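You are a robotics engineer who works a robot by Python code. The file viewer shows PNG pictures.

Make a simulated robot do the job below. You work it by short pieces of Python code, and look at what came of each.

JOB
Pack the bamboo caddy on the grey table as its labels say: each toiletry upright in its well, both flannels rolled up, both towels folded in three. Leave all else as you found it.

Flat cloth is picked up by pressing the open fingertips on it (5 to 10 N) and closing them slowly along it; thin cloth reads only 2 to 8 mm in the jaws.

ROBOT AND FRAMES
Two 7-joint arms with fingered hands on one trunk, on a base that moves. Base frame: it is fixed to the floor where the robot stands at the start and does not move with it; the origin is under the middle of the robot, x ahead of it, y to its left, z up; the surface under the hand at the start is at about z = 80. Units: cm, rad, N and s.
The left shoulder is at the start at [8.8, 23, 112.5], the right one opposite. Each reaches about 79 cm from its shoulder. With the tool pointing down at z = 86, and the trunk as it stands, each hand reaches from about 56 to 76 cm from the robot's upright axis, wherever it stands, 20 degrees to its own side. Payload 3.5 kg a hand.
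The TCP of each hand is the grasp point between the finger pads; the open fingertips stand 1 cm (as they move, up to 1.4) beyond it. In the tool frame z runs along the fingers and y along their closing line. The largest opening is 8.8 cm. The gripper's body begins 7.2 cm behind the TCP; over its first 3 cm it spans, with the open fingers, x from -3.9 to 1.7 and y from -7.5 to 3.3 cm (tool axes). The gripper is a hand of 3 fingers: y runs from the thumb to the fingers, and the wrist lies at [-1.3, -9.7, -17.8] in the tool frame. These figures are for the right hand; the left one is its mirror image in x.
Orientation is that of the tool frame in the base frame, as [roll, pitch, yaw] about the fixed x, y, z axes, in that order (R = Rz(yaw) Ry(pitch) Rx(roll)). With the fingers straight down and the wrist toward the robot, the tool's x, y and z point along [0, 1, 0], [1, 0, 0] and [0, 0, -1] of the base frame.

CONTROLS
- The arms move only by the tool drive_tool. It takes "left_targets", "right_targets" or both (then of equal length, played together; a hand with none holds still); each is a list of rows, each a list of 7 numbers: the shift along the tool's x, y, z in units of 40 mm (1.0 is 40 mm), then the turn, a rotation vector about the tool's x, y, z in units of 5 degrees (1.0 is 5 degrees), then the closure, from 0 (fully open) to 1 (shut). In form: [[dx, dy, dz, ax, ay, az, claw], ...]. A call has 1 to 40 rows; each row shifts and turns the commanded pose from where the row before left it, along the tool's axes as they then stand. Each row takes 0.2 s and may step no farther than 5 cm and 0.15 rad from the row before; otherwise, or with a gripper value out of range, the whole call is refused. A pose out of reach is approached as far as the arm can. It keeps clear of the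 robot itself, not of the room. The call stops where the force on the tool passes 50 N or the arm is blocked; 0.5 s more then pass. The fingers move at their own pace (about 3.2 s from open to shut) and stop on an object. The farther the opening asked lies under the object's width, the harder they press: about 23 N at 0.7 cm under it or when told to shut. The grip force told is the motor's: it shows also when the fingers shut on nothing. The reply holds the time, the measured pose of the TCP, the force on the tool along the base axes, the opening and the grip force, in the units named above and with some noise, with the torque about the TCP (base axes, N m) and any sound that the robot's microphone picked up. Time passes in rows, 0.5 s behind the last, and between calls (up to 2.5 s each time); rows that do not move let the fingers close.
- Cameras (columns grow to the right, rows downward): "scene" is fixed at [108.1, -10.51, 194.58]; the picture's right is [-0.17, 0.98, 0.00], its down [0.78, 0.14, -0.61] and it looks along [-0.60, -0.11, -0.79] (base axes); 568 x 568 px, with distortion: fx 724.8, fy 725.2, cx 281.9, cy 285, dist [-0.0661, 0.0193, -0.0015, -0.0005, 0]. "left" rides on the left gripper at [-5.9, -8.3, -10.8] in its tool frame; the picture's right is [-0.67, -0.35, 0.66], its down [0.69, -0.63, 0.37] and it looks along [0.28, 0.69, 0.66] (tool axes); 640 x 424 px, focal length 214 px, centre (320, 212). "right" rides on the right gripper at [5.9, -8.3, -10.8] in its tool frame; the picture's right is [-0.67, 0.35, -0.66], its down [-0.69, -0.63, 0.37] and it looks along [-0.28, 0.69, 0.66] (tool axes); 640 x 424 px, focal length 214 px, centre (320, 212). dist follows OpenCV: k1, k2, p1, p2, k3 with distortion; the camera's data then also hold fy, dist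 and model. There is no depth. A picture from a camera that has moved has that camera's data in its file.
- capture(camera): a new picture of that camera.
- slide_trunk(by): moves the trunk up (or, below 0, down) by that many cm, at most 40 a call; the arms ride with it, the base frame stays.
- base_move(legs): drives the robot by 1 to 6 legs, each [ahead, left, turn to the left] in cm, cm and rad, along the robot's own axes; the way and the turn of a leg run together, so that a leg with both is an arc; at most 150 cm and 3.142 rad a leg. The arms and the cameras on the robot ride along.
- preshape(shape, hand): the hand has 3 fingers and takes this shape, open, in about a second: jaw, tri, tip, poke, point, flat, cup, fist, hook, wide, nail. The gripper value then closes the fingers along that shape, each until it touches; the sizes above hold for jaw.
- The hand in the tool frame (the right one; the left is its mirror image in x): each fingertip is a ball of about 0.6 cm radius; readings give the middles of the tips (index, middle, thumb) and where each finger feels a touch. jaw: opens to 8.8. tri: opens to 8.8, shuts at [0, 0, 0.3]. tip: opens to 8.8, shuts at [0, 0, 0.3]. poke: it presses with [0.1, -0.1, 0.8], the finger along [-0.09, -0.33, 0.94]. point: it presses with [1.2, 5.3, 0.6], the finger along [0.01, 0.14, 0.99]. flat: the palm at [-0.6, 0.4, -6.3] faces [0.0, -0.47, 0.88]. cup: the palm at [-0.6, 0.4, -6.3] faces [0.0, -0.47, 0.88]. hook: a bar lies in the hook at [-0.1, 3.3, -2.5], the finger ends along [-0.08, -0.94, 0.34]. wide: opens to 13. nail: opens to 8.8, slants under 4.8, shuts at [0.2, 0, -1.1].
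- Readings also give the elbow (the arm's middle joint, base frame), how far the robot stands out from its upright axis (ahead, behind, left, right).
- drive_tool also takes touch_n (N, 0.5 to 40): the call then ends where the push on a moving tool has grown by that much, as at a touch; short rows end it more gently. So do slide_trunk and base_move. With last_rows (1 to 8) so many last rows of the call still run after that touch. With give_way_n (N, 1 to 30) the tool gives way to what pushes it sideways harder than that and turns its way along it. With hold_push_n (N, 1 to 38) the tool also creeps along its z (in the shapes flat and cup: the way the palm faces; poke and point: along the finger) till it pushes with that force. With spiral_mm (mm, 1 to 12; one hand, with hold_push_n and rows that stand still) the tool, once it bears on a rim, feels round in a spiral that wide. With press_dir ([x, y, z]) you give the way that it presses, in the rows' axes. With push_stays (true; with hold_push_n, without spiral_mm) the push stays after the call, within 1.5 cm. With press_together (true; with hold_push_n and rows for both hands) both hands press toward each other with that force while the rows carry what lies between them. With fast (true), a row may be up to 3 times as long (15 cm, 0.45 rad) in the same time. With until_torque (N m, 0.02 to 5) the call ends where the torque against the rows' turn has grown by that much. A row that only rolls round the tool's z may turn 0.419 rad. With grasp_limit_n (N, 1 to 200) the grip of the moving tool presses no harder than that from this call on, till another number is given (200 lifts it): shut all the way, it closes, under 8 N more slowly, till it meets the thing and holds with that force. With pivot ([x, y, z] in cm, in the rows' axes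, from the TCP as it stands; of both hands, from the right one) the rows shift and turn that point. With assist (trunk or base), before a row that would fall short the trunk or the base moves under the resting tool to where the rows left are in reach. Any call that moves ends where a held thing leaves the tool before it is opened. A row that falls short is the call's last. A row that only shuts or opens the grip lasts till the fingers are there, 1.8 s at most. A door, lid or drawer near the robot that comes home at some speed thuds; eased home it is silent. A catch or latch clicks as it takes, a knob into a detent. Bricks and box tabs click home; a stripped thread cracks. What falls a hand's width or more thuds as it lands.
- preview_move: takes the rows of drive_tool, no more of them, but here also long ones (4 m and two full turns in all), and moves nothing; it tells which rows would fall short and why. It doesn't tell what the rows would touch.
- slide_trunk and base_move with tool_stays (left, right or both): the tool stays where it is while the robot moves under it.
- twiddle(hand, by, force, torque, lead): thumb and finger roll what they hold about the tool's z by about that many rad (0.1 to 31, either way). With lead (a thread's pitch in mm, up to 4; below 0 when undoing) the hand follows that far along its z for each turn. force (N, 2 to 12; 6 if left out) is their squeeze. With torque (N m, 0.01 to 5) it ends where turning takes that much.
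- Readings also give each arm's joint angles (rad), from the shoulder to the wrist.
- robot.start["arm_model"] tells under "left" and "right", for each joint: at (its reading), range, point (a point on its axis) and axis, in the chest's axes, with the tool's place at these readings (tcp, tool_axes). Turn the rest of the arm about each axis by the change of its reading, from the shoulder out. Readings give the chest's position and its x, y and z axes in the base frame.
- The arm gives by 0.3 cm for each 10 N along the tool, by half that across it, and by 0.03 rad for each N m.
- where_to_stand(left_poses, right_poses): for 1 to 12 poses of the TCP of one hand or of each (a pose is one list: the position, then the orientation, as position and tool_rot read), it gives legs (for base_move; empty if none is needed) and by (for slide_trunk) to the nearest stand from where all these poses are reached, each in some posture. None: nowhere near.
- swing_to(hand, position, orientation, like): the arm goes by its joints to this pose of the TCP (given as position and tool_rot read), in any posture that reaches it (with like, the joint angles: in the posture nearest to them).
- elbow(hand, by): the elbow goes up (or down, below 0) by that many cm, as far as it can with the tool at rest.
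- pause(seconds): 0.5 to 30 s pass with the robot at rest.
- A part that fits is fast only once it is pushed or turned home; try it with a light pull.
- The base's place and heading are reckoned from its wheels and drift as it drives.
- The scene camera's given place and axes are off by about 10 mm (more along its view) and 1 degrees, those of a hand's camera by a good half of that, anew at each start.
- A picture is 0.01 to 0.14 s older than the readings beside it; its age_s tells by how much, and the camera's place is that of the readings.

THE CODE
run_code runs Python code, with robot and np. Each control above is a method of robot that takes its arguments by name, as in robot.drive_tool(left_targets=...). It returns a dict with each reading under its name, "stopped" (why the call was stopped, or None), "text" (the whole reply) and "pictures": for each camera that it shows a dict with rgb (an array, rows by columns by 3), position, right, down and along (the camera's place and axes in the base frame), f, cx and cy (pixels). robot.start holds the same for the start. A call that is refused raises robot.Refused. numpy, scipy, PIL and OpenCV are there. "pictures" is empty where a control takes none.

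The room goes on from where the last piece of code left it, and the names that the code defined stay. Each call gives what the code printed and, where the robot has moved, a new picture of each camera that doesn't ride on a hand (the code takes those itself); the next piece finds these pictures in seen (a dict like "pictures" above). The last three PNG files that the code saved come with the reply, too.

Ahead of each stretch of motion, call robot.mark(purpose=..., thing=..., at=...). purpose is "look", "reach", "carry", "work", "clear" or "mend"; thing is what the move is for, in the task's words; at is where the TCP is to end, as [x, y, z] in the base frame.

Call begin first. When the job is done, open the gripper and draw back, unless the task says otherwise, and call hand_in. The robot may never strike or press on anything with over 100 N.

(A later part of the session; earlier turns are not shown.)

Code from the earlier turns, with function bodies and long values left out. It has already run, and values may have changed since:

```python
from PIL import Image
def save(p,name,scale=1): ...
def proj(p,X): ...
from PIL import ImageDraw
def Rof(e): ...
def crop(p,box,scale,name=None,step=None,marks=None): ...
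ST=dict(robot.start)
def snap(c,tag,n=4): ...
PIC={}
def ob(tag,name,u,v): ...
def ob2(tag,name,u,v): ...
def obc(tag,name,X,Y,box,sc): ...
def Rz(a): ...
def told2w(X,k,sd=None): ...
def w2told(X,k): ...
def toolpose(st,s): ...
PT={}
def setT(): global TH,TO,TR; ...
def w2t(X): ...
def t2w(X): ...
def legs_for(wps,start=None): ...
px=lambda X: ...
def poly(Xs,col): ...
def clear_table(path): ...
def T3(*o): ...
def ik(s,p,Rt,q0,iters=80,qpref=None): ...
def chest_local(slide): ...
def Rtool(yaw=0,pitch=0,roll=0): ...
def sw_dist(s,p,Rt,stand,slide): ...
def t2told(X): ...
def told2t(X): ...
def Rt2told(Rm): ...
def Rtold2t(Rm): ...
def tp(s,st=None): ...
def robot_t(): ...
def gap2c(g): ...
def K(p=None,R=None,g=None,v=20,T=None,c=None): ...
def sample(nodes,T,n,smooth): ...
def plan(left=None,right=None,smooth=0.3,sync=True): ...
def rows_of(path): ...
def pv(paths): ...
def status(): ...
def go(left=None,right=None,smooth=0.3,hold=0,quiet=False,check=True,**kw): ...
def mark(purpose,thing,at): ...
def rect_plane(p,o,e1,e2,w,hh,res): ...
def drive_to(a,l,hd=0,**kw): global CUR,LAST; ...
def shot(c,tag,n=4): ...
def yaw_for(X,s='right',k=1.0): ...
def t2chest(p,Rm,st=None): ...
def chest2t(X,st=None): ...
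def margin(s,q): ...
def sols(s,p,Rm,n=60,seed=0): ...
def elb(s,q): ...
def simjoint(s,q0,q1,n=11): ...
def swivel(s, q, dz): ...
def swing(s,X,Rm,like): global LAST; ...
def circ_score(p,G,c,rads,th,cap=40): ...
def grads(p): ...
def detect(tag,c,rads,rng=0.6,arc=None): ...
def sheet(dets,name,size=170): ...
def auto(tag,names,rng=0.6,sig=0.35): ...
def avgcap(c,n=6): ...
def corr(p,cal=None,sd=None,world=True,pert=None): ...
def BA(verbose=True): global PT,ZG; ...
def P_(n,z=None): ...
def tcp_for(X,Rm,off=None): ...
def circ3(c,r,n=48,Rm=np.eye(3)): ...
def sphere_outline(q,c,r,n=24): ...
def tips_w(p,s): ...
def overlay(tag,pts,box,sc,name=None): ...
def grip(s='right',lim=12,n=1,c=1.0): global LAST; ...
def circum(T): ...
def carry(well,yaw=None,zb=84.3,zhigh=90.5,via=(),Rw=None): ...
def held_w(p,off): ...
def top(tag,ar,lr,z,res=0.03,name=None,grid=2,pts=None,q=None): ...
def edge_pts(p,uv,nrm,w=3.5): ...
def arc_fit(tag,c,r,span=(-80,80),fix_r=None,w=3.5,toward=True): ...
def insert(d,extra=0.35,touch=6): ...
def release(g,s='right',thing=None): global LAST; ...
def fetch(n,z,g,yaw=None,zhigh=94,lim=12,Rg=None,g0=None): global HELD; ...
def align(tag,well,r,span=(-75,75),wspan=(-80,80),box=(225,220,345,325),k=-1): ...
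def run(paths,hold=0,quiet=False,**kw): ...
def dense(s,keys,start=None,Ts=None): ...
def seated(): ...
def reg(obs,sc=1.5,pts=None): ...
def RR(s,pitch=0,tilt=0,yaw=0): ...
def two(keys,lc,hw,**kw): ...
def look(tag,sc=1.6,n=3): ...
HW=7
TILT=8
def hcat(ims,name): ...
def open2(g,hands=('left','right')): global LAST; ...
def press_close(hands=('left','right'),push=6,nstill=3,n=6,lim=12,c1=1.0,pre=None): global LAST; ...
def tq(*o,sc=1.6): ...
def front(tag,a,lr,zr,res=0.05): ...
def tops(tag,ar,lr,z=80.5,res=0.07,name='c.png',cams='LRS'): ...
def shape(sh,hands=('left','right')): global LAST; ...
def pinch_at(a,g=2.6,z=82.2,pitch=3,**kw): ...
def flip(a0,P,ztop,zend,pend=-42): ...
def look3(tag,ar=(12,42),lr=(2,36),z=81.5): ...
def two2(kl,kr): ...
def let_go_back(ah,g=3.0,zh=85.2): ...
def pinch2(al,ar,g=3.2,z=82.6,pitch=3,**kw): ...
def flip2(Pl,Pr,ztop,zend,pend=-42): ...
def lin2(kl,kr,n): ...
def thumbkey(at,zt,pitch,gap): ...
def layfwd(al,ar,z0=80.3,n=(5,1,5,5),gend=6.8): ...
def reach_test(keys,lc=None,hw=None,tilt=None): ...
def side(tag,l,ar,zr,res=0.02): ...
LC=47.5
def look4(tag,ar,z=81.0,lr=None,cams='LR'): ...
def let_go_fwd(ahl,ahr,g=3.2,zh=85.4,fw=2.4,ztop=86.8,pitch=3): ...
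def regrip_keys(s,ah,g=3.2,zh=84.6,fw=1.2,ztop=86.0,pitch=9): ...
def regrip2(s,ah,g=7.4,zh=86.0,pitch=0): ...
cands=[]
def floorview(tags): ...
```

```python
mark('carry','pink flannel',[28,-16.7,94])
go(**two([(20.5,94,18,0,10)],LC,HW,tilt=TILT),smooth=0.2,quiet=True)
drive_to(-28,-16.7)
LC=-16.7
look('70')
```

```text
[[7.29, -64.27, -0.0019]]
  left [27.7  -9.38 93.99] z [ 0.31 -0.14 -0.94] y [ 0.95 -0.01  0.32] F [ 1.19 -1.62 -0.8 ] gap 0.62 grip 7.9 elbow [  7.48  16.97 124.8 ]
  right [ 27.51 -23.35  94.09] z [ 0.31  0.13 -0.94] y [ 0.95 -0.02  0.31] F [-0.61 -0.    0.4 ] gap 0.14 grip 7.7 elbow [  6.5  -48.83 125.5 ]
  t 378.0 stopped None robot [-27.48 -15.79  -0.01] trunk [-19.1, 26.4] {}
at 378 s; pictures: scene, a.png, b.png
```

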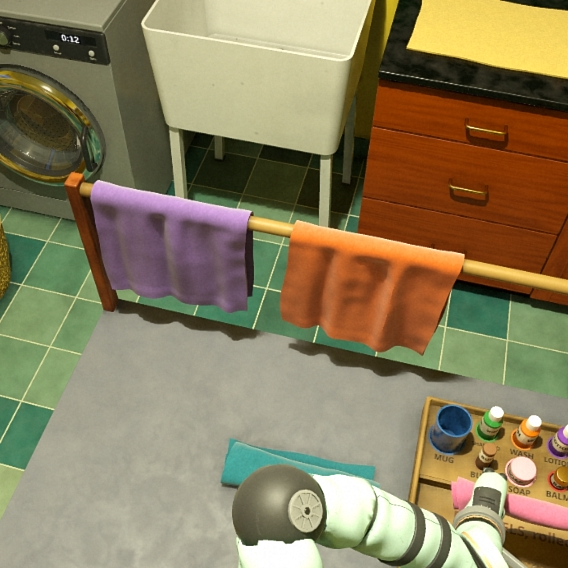

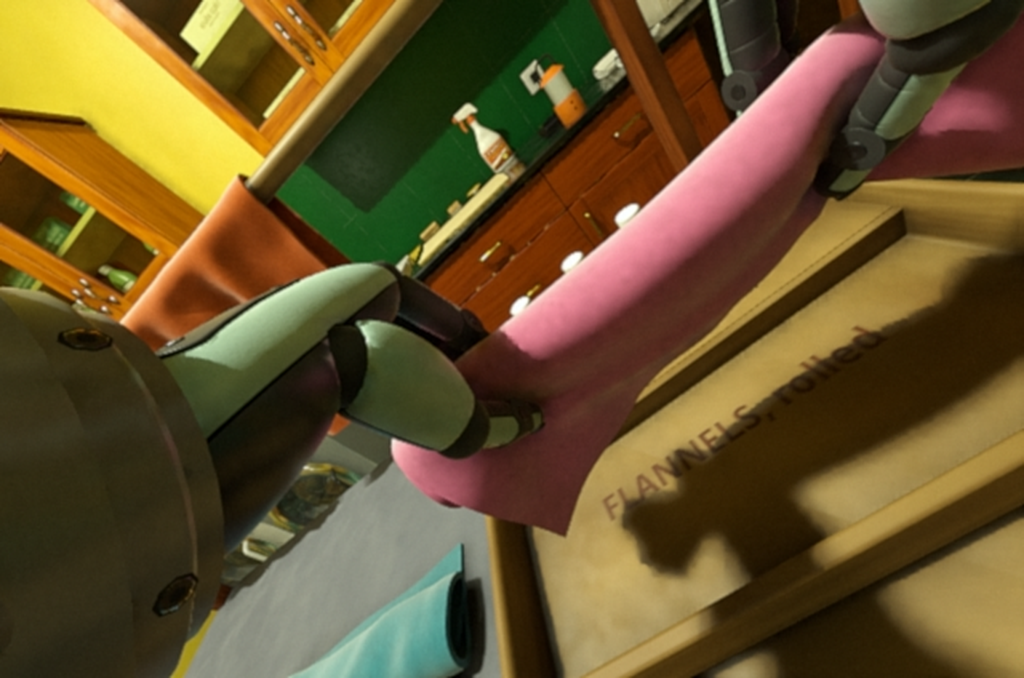

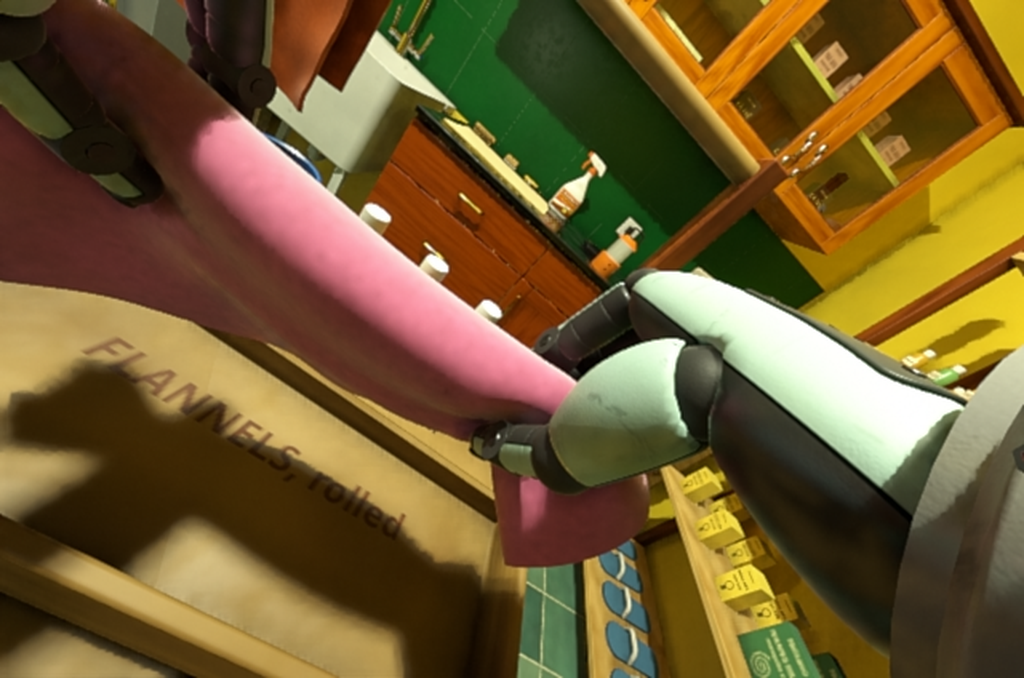

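```python
hcat([top('S69',(15,38),(-36,3),81.1,0.05,None,2),top('L70',(15,38),(-36,3),81.1,0.05,None,2)],'a.png')
hcat([top('R1',(15,38),(-36,3),81.1,0.05,None,2),top('R70',(15,38),(-36,3),81.1,0.05,None,2)],'b.png')
print(tq(('L70',567,535),('R70',0,283)))
```

```text
(array([26.71, -5.97, 85.5 ]), [0.01, 0.01])
at 378 s; pictures: a.png, b.png
```

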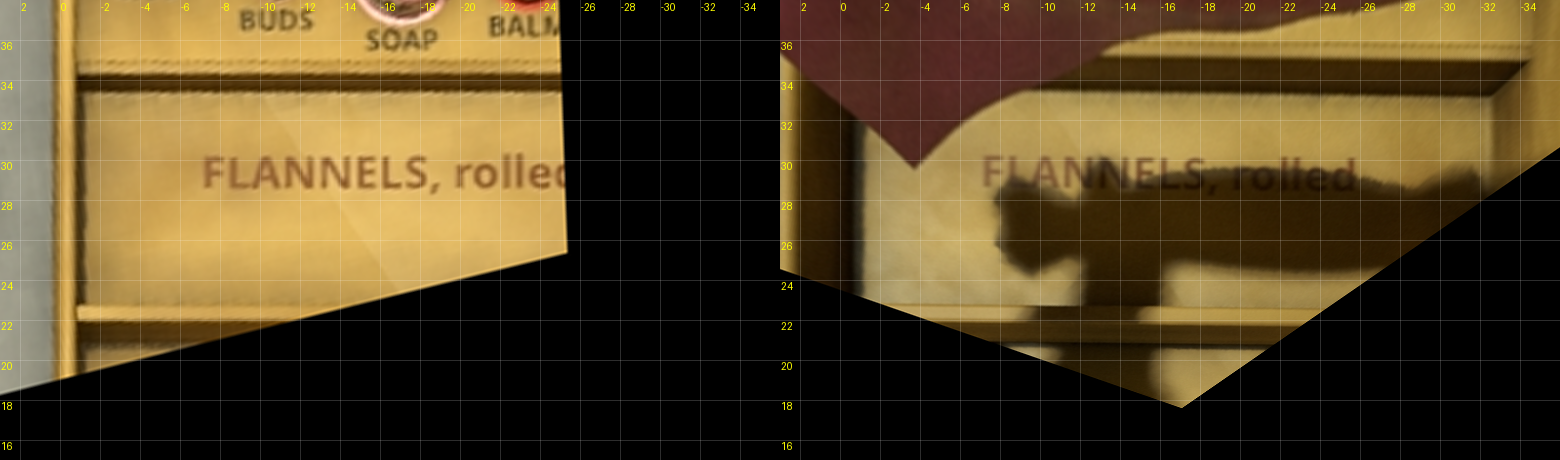

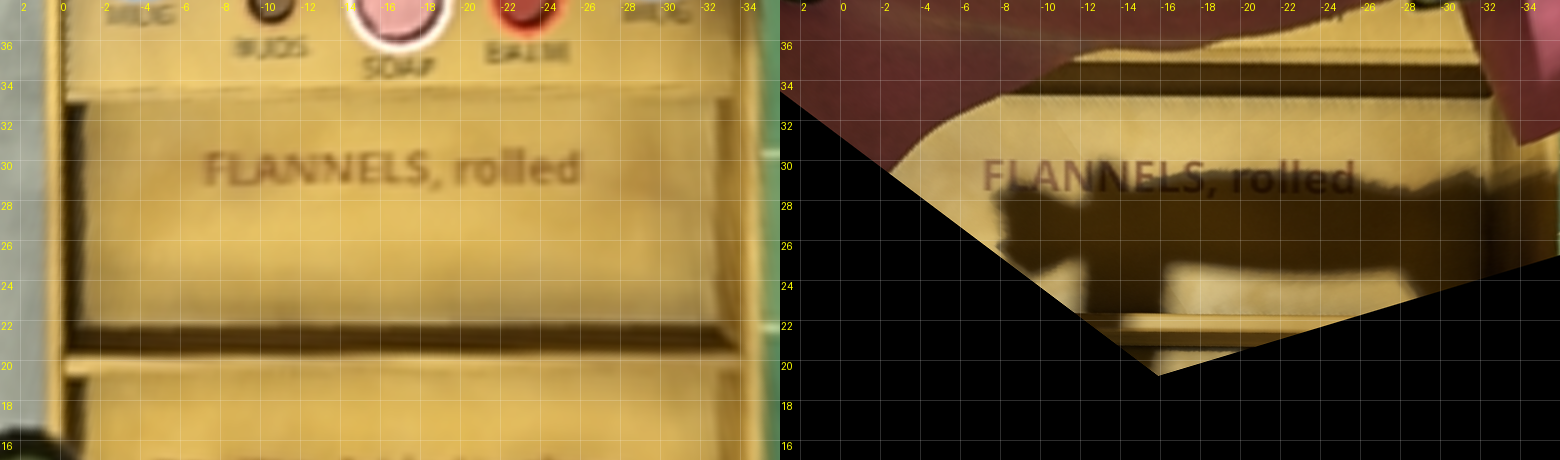

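```python
mark('carry','pink flannel',[26.6,LC,82.7])
go(**two([(33.0,90.6,20,0,9),(32.2,88.6,20,0,6),(28.0,84.2,14,0,6),(26.5,82.8,4,0,4)],LC,HW,tilt=TILT),smooth=0.3,hold=1)
look4('71',(18,38),82,lr=(-35,1),cams='LRS')
```

```text
left [26.54 -9.81 82.77] z [ 0.07 -0.14 -0.99] y [1.   0.   0.07] F [-0.64 -1.63  2.3 ] gap 0.59 grip 7.8 elbow [ 10.1   14.68 118.9 ]
  right [ 26.53 -23.76  82.81] z [ 0.06  0.14 -0.99] y [1.   0.   0.07] F [0.05 0.92 3.  ] gap 0.14 grip 8.0 elbow [  9.06 -48.39 118.6 ]
  t 381.6 stopped None robot [-27.48 -15.77  -0.01] trunk [-19.1, 26.4] {}
at 382 s; pictures: scene, a.png, b.png, c.png
```

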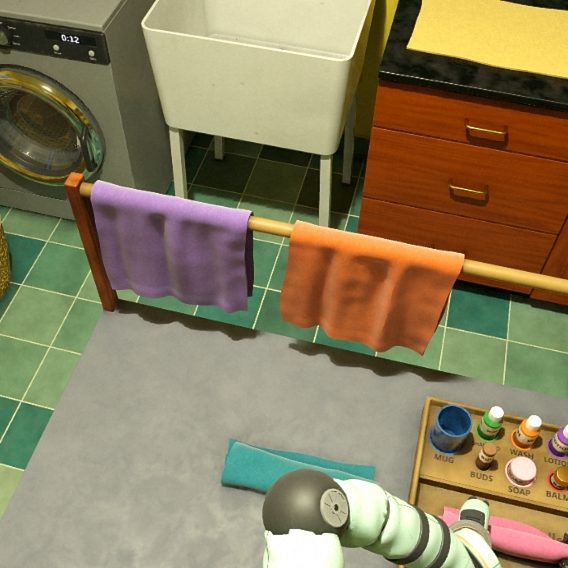

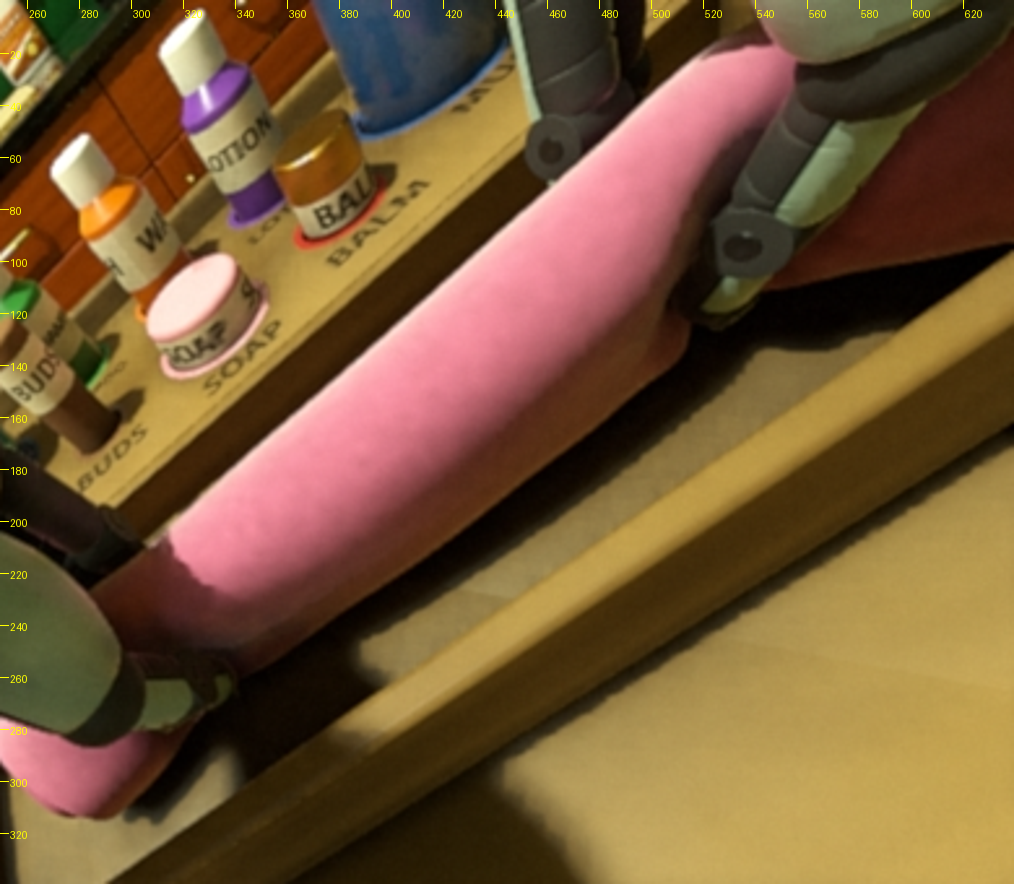

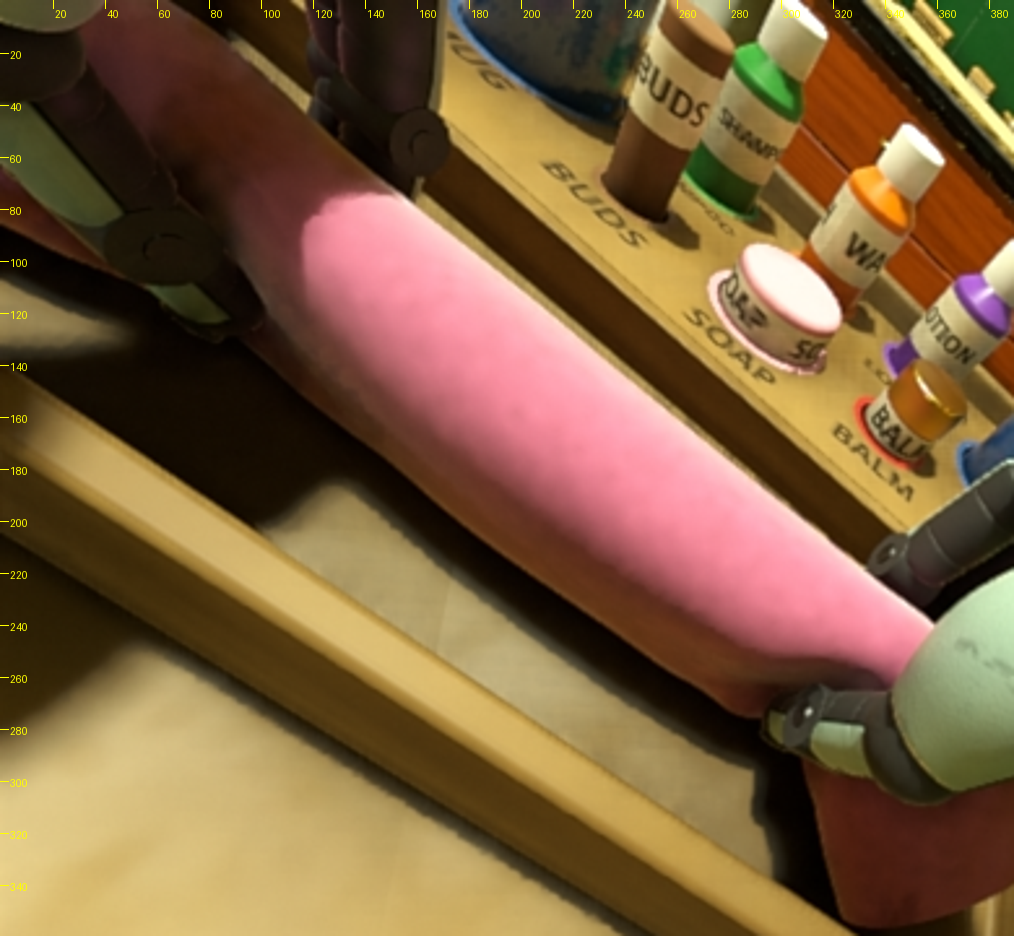

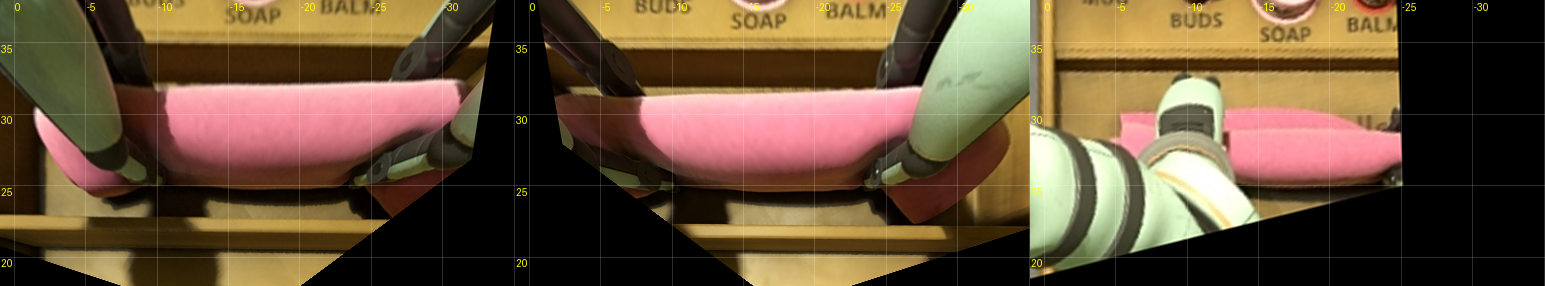

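```python
mark('mend','pink flannel',[32,LC,90])
go(**two([(28.2,85,12,0,7),(32.3,90.2,20,0,8)],LC,HW,tilt=TILT),smooth=0.25,quiet=True)
open2(1.4,('right',));status()
look('72');crop(PIC['L72'],(250,0,640,380),2.6,'a.png',20);crop(PIC['R72'],(0,0,420,424),2.4,'b.png',20)
```

```text
left [32.27 -9.66 90.26] z [ 0.34 -0.14 -0.93] y [ 0.94 -0.01  0.34] F [ 0.4  -1.76 -0.5 ] gap 0.62 grip 8.0 elbow [  9.29  15.86 121.  ]
  right [ 32.31 -23.75  90.18] z [ 0.34  0.14 -0.93] y [ 0.94 -0.    0.35] F [-1.22  1.21  0.1 ] gap 1.46 grip 0.0 elbow [  8.35 -49.02 120.5 ]
  t 384.8 stopped None robot [-27.48 -15.77  -0.01] trunk [-19.1, 26.4] {'left_mean force': [0.01, 1.99, -0.56], 'right_mean force': [0.85, -1.51, 0.09]}
at 385 s; pictures: scene, a.png, b.png
```

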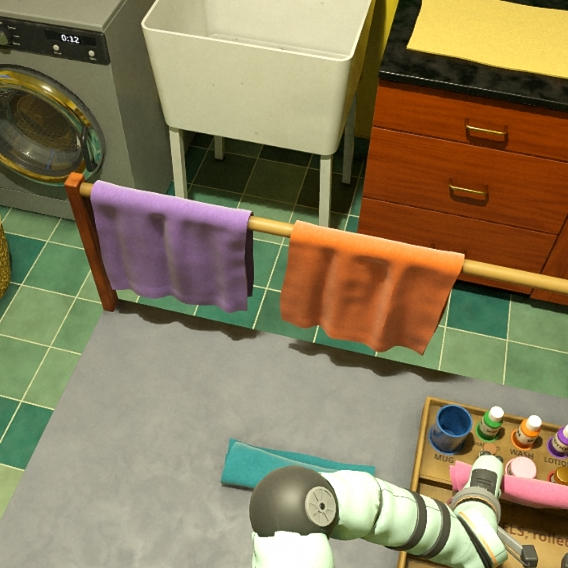

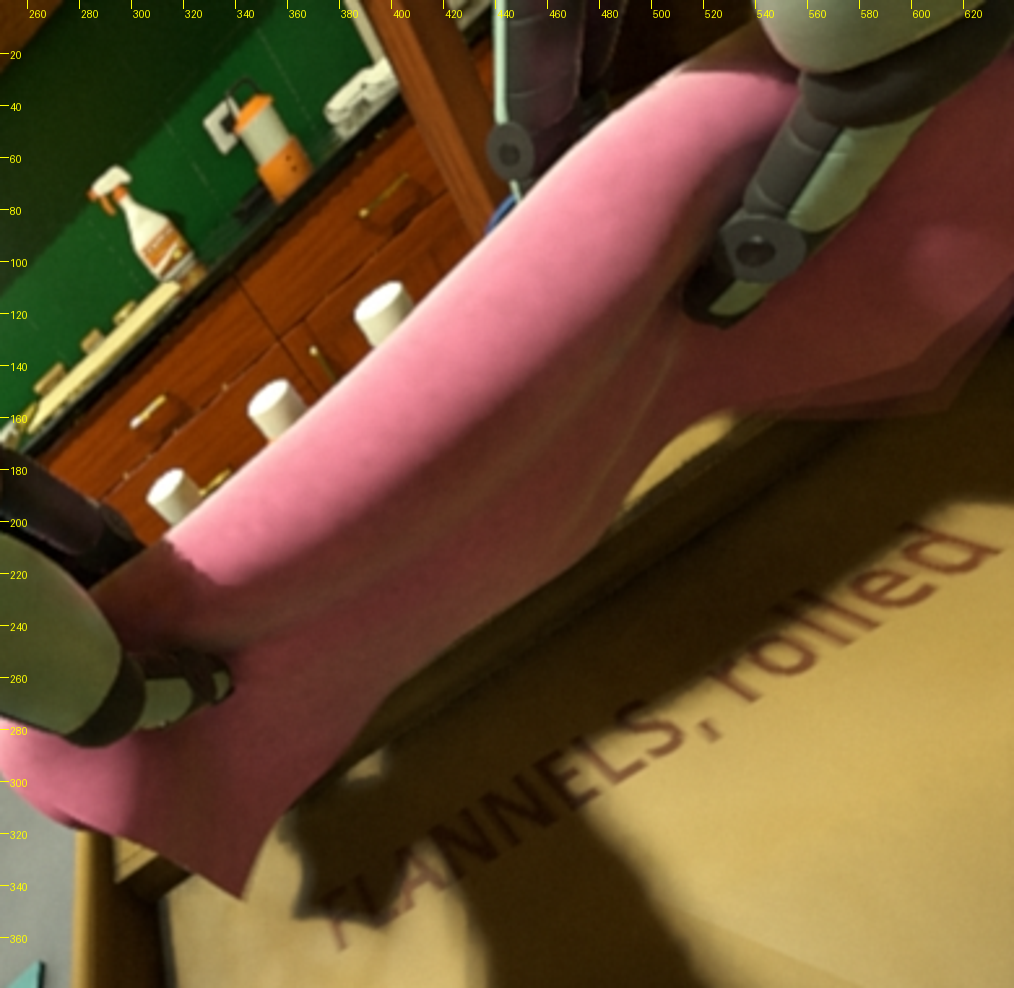

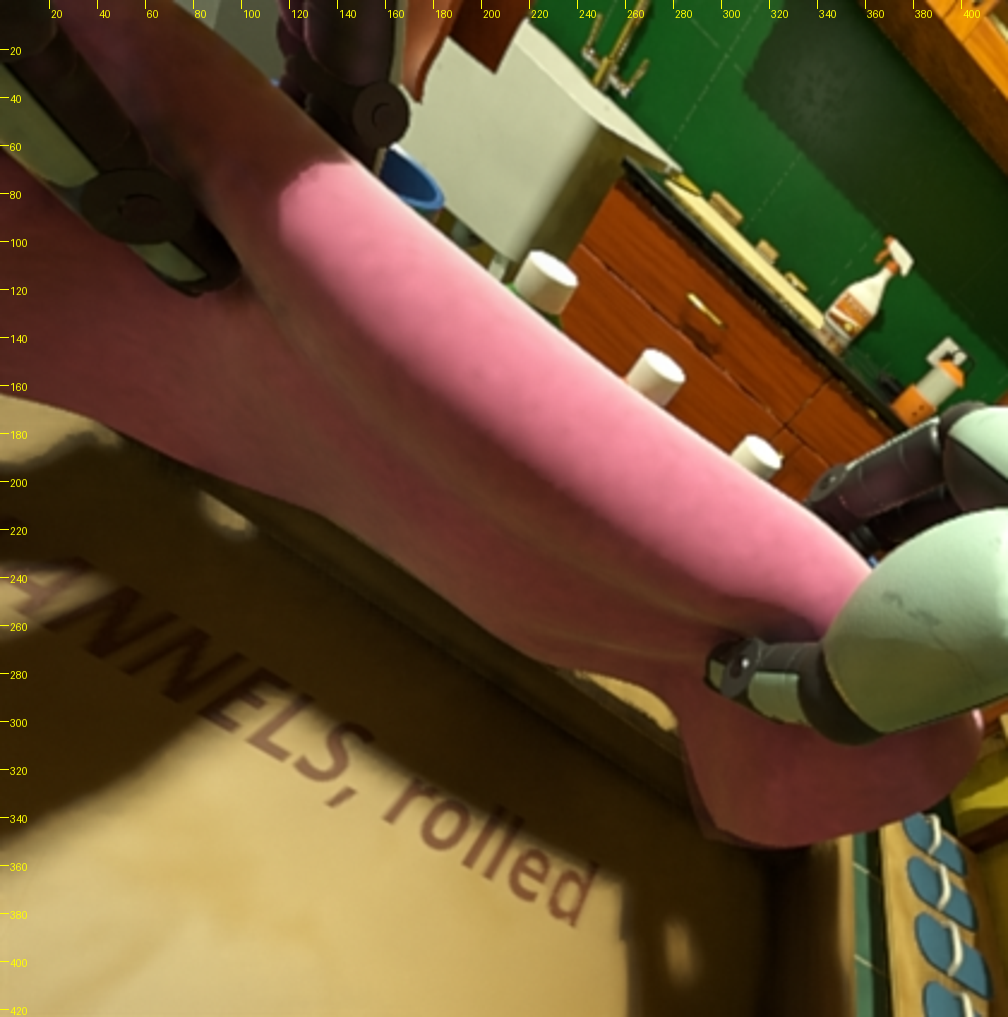

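```python
mark('carry','pink flannel',[26.6,LC,82.7])
go(**two([(32.6,89.6,20,0,1.5),(32.0,88.4,20,0,5),(28.0,84.2,14,0,6),(26.5,82.75,4,0,4)],LC,HW,tilt=TILT),smooth=0.3,hold=1)
look4('73',(18,38),82,lr=(-35,1),cams='LRS')
```

```text
left [26.52 -9.74 82.72] z [ 0.07 -0.14 -0.99] y [1.   0.   0.07] F [-0.14 -0.94  0.6 ] gap 0.62 grip 8.1 elbow [ 10.1   14.68 118.9 ]
  right [ 26.5  -23.64  82.8 ] z [ 0.07  0.14 -0.99] y [ 1.   -0.    0.07] F [0.47 1.4  3.8 ] gap 0.0 grip 8.1 elbow [  9.06 -48.39 118.4 ]
  t 388.3 stopped None robot [-27.48 -15.78  -0.01] trunk [-19.1, 26.4] {}
at 388 s; pictures: scene, a.png, b.png, c.png
```

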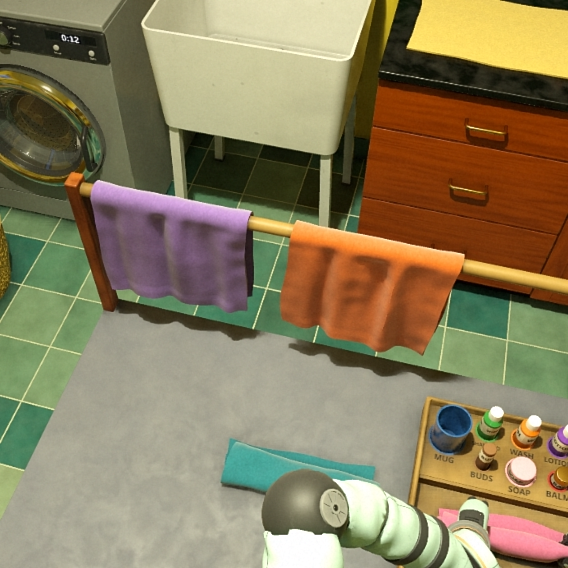

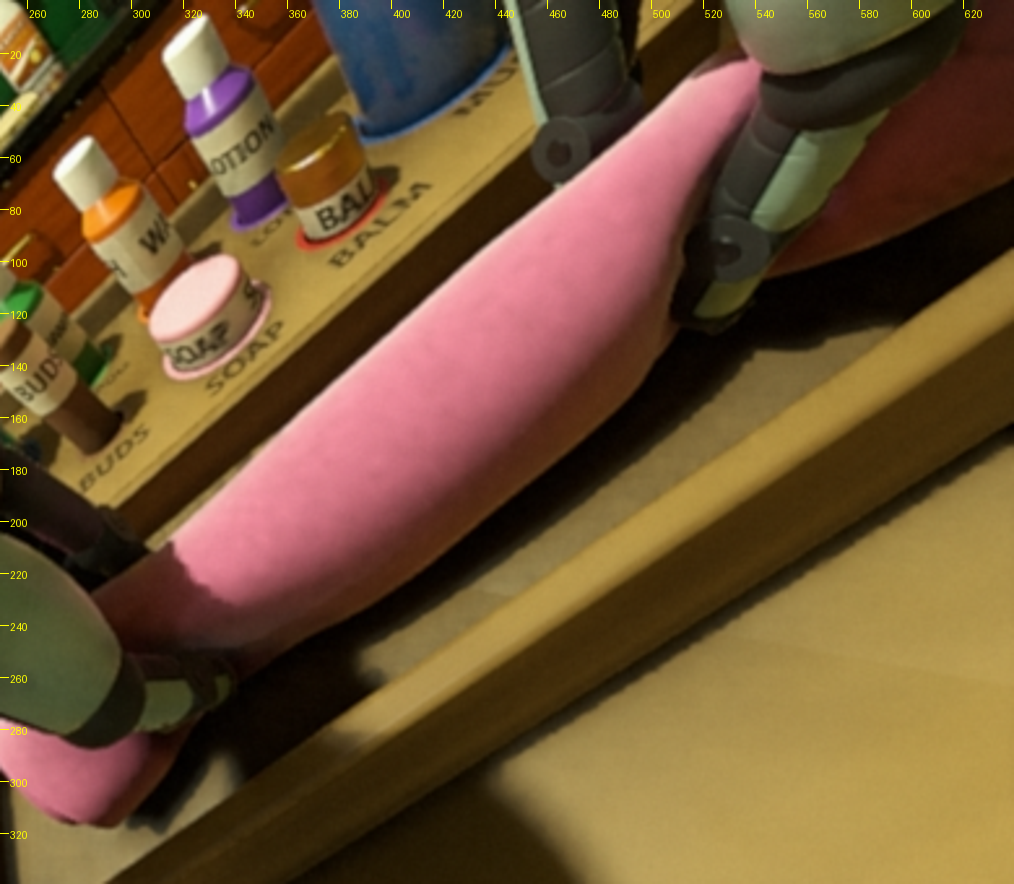

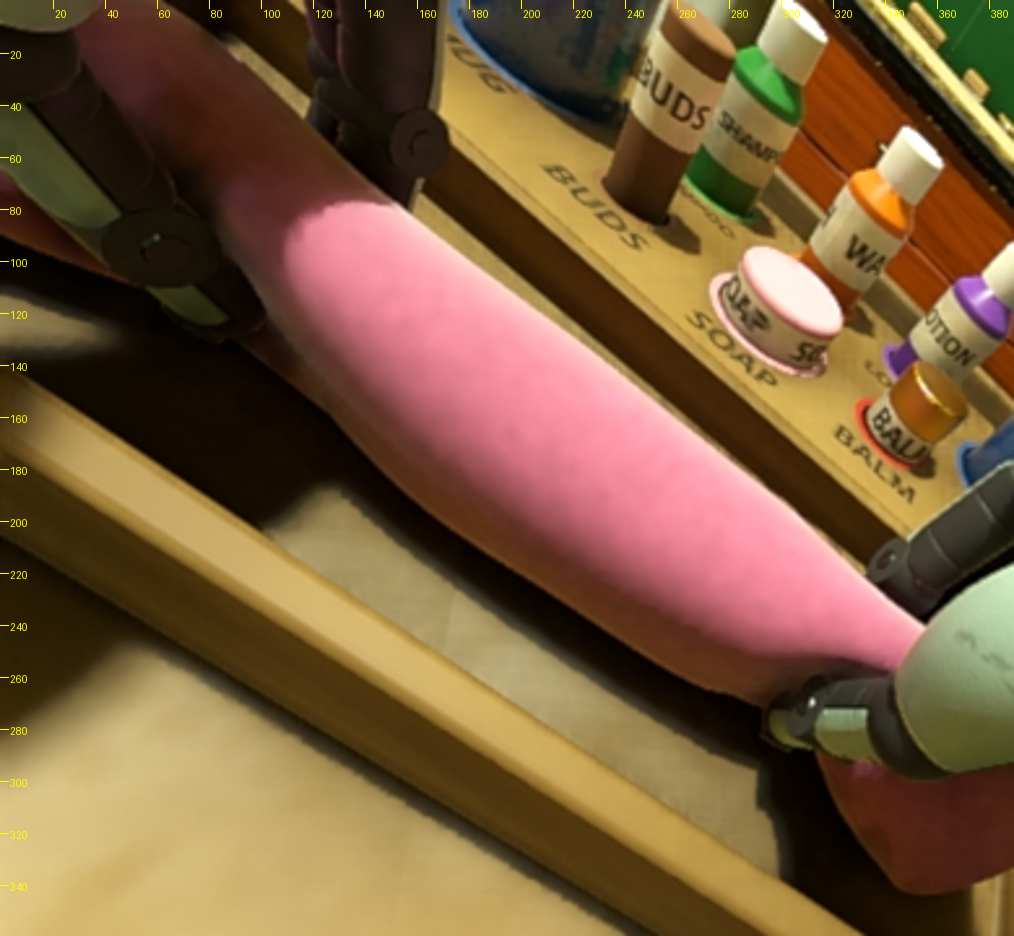

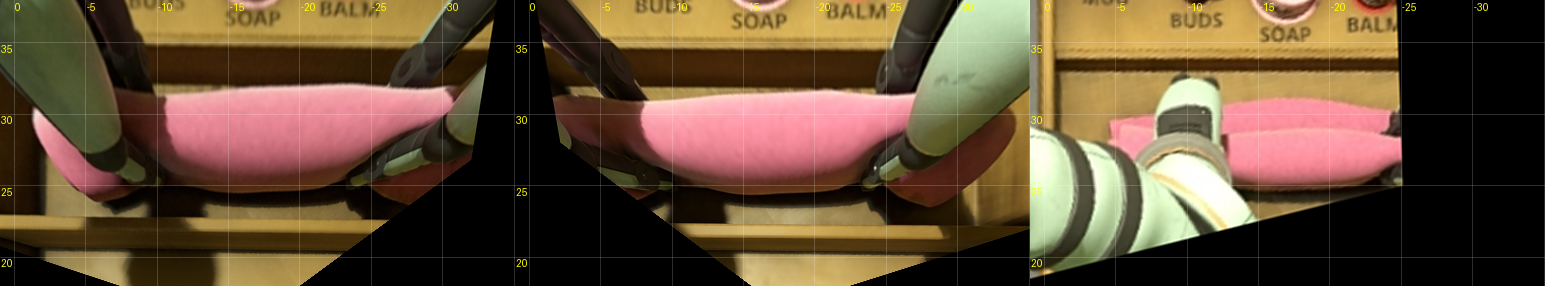

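```python
for k,v in PT.items(): print(k,np.round(w2t(v),1))
print(ST['left_fingertips'],ST['right_fingertips'])
# outer outline of the fingers, from the pictures: joints of the other hand
for tag,pts in(('47',[('L47',692,79),('L47',701,132)]),):
    pass
print(tq(('L73',465,58),('R73',340,235),sc=1))
```

```text
mug2 [35.6 44.  88.5]
soap [42.4 31.1 83.9]
wash [45.9 21.8 89. ]
lotion [39.  19.6 89. ]
shampoo [30.6 32.1 89. ]
buds [51.1 14.5 87.8]
mug1 [42.6  8.7 88.6]
balm [32.7  6.3 84.8]
pinkNL [26.  34.6 80.4]
tealNR [26.4 30.9 80.4]
wMUG1 [41.6 -4.1 82.9]
wSHAM [ 44.5 -10.6  82.9]
wWASH [ 44.5 -16.6  82.9]
wLOT [ 44.5 -22.6  82.9]
wBUDS [ 38.4 -10.4  82.9]
wSOAP [ 38.4 -16.6  82.9]
wBALM [ 38.5 -22.8  82.9]
cadNR [47.7  0.2 84.4]
wMUG2 [ 41.6 -29.1  82.9]
cadNL [ 47.8 -33.4  84.4]
cadFR [-0.  -0.1 84.4]
tealNL [26.   6.1 80.4]
tealFL [ 0.9  6.8 80.4]
pinkNR [26.4 59.5 80.4]
postR [ 54.1  61.3 114. ]
pinkFL [ 0.7 35.3 80.4]
pinkFR [ 1.1 60.1 80.4]
tealFR [ 1.2 31.5 80.4]
cadFL [ -0.1 -33.7  84.4]
postL [ 54.3 -33.6 114. ]
[[-0.31, 0.59, 0.29], [0.89, 0.74, 0.33], [0.04, -1.32, 0.27]] [[0.46, 0.4, 0.34], [-0.87, 0.45, 0.39], [-0.01, -1.35, 0.36]]
(array([ 28.1 , -23.71,  85.08]), [0.58, 0.58])
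at 388 s; pictures: none, as the robot has not moved
```

```python
def thumbpath(keys,n,hands_off=(0,0),**kw):
    out=[]
    for off in hands_off:
        ks=[]
        for at,zt,pt,g in keys:
            t=thumbkey(at+off,zt,pt,g if g>0 else 1.0);ks.append((t[0],t[1],pt,g))
        out.append(ks)
    paths=lin2(out[0],out[1],n);t=pv(paths)['text'];assert t.startswith('every row'),t
    print(np.round(out[0],1).tolist());return run(paths,**kw)
mark('carry','pink flannel',[30.1,LC,84.4])
thumbpath([(26.1,83.1,-22,0),(26.2,83.1,-19,1.4),(26.8,83.2,-8,3.5),(27.4,83.4,8,4.6)],[4,1,4,4])
look4('74',(18,38),82.3,lr=(-35,1),cams='LRS')
```

```text
[[27.3, 83.1, -22.0, 0.0], [27.6, 83.1, -19.0, 1.4], [29.3, 83.5, -8.0, 3.5], [30.2, 84.4, 8.0, 4.6]]
  left [30.23 -9.68 84.34] z [ 0.13 -0.14 -0.98] y [0.99 0.   0.14] F [-0.13  0.18 -0.8 ] gap 4.37 grip 0.1 elbow [ 10.07  13.66 120.1 ]
  right [ 30.26 -23.7   84.36] z [ 0.14  0.14 -0.98] y [0.99 0.   0.14] F [-0.81 -0.04  0.4 ] gap 4.4 grip 0.1 elbow [  9.22 -46.94 119.8 ]
  t 391.3 stopped None robot [-27.48 -15.77  -0.01] trunk [-19.1, 26.4] {}
at 391 s; pictures: scene, a.png, b.png, c.png
```

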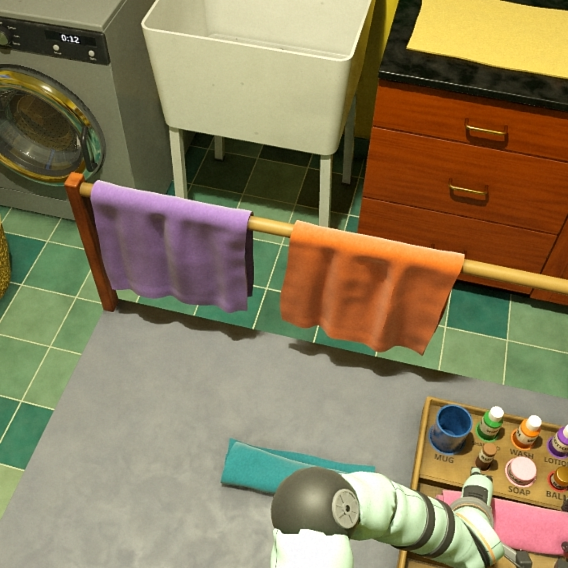

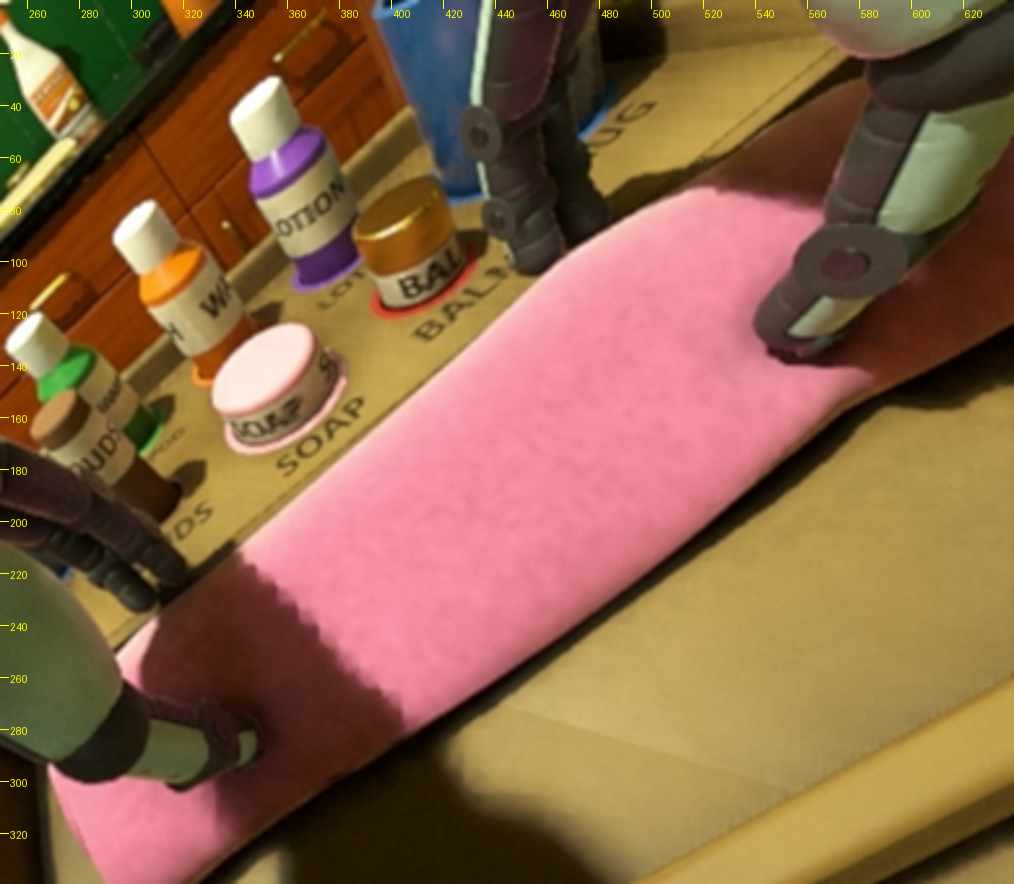

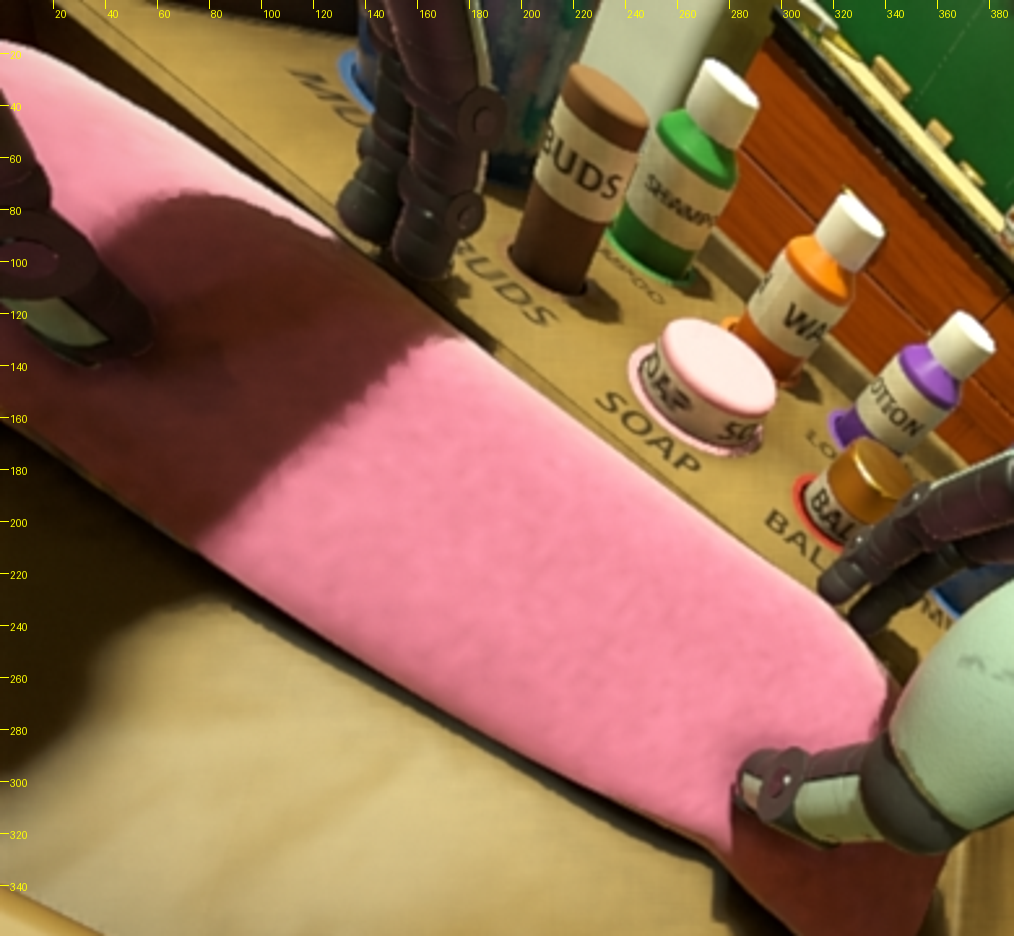

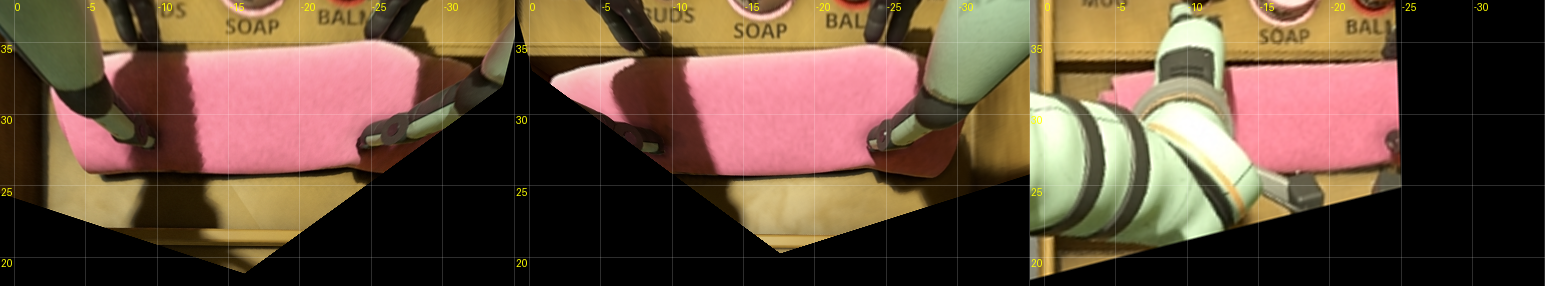

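```python
shot('scene','S74',10)
crop(PIC['S74'],(410,460,568,568),6.5,'a.png',20);save(PIC['L74'],'b.png',1.6);save(PIC['R74'],'c.png',1.6)
```

```text
at 391 s; pictures: a.png, b.png, c.png
```

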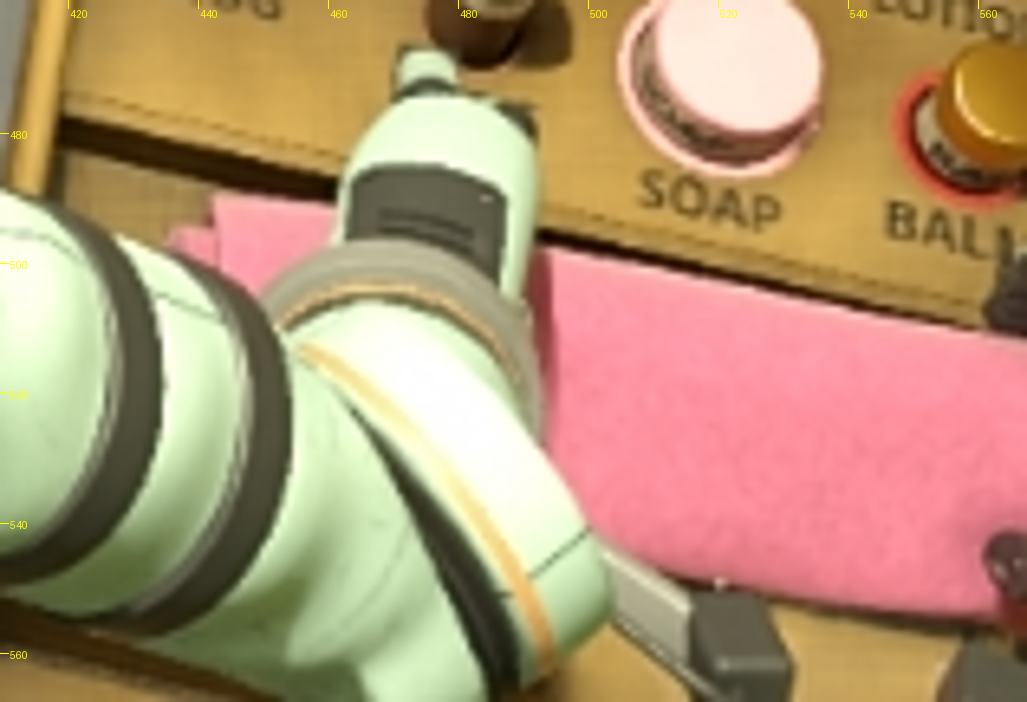

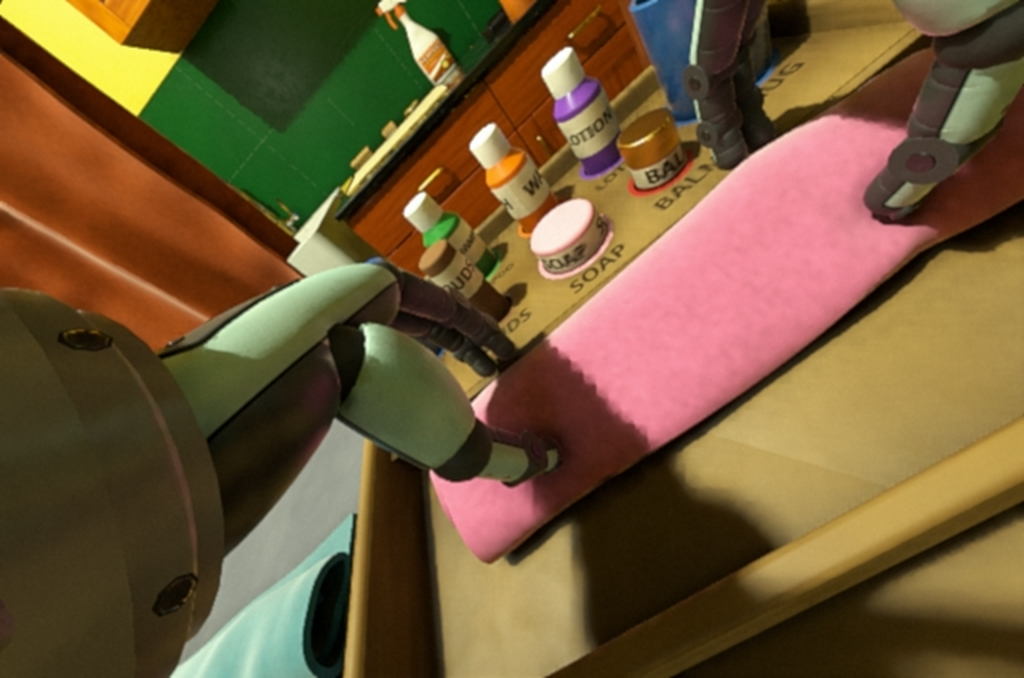

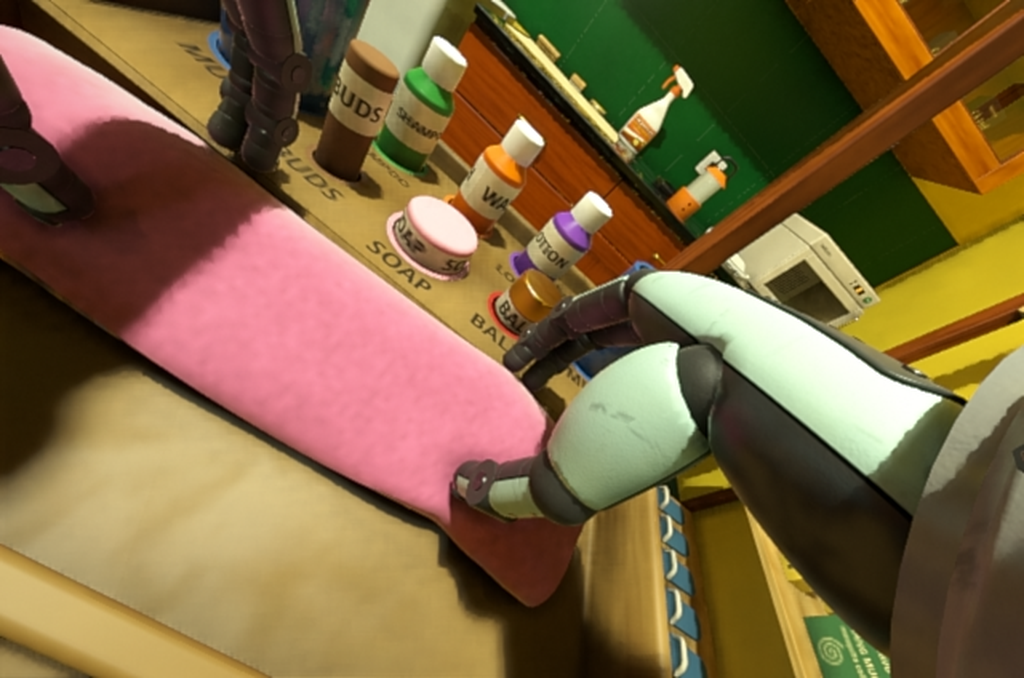

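```python
mark('clear','pink flannel',[26,13,90])
kl=[K([30.0,LC+HW,87.5],RR('left',10,TILT),g=4.6,v=8),K([27.5,-5,91],RR('left',6,TILT),v=14),K([26,13,90],RR('left',0,TILT),v=22)]
kr=[K([30.0,LC-HW,87.5],RR('right',10,TILT),g=4.6,v=8),K([28.5,LC-HW,90],RR('right',6,TILT),v=14),K([27,LC-HW+3,91],RR('right',0,TILT),v=22)]
go(left=kl,right=kr,smooth=0.3,hold=1)
look('75',n=8);u,v=proj(corr(PIC['L75']),t2w([29.3,-3.8,82.6]))[0];print(u,v)
crop(PIC['L75'],(int(u-70),int(v-50),int(u+70),int(v+50)),7,'b.png');side('L75',-3.8,(23,36),(80,87),0.015).save('c.png')
```

```text
left [26.01 12.96 90.06] z [ 0.   -0.14 -0.99] y [ 1. -0.  0.] F [ 0.02 -0.71  0.2 ] gap 4.4 grip 0.1 elbow [ -3.54  31.63 122.7 ]
  right [ 26.98 -20.75  90.95] z [ 0.    0.14 -0.99] y [ 1. -0.  0.] F [-0.89  1.07  0.2 ] gap 4.42 grip 0.0 elbow [  7.26 -44.94 126.4 ]
  t 394.6 stopped None robot [-27.48 -15.77  -0.01] trunk [-19.1, 26.4] {}
493.1788273365237 136.68246980103584
at 395 s; pictures: scene, a.png, b.png, c.png
```

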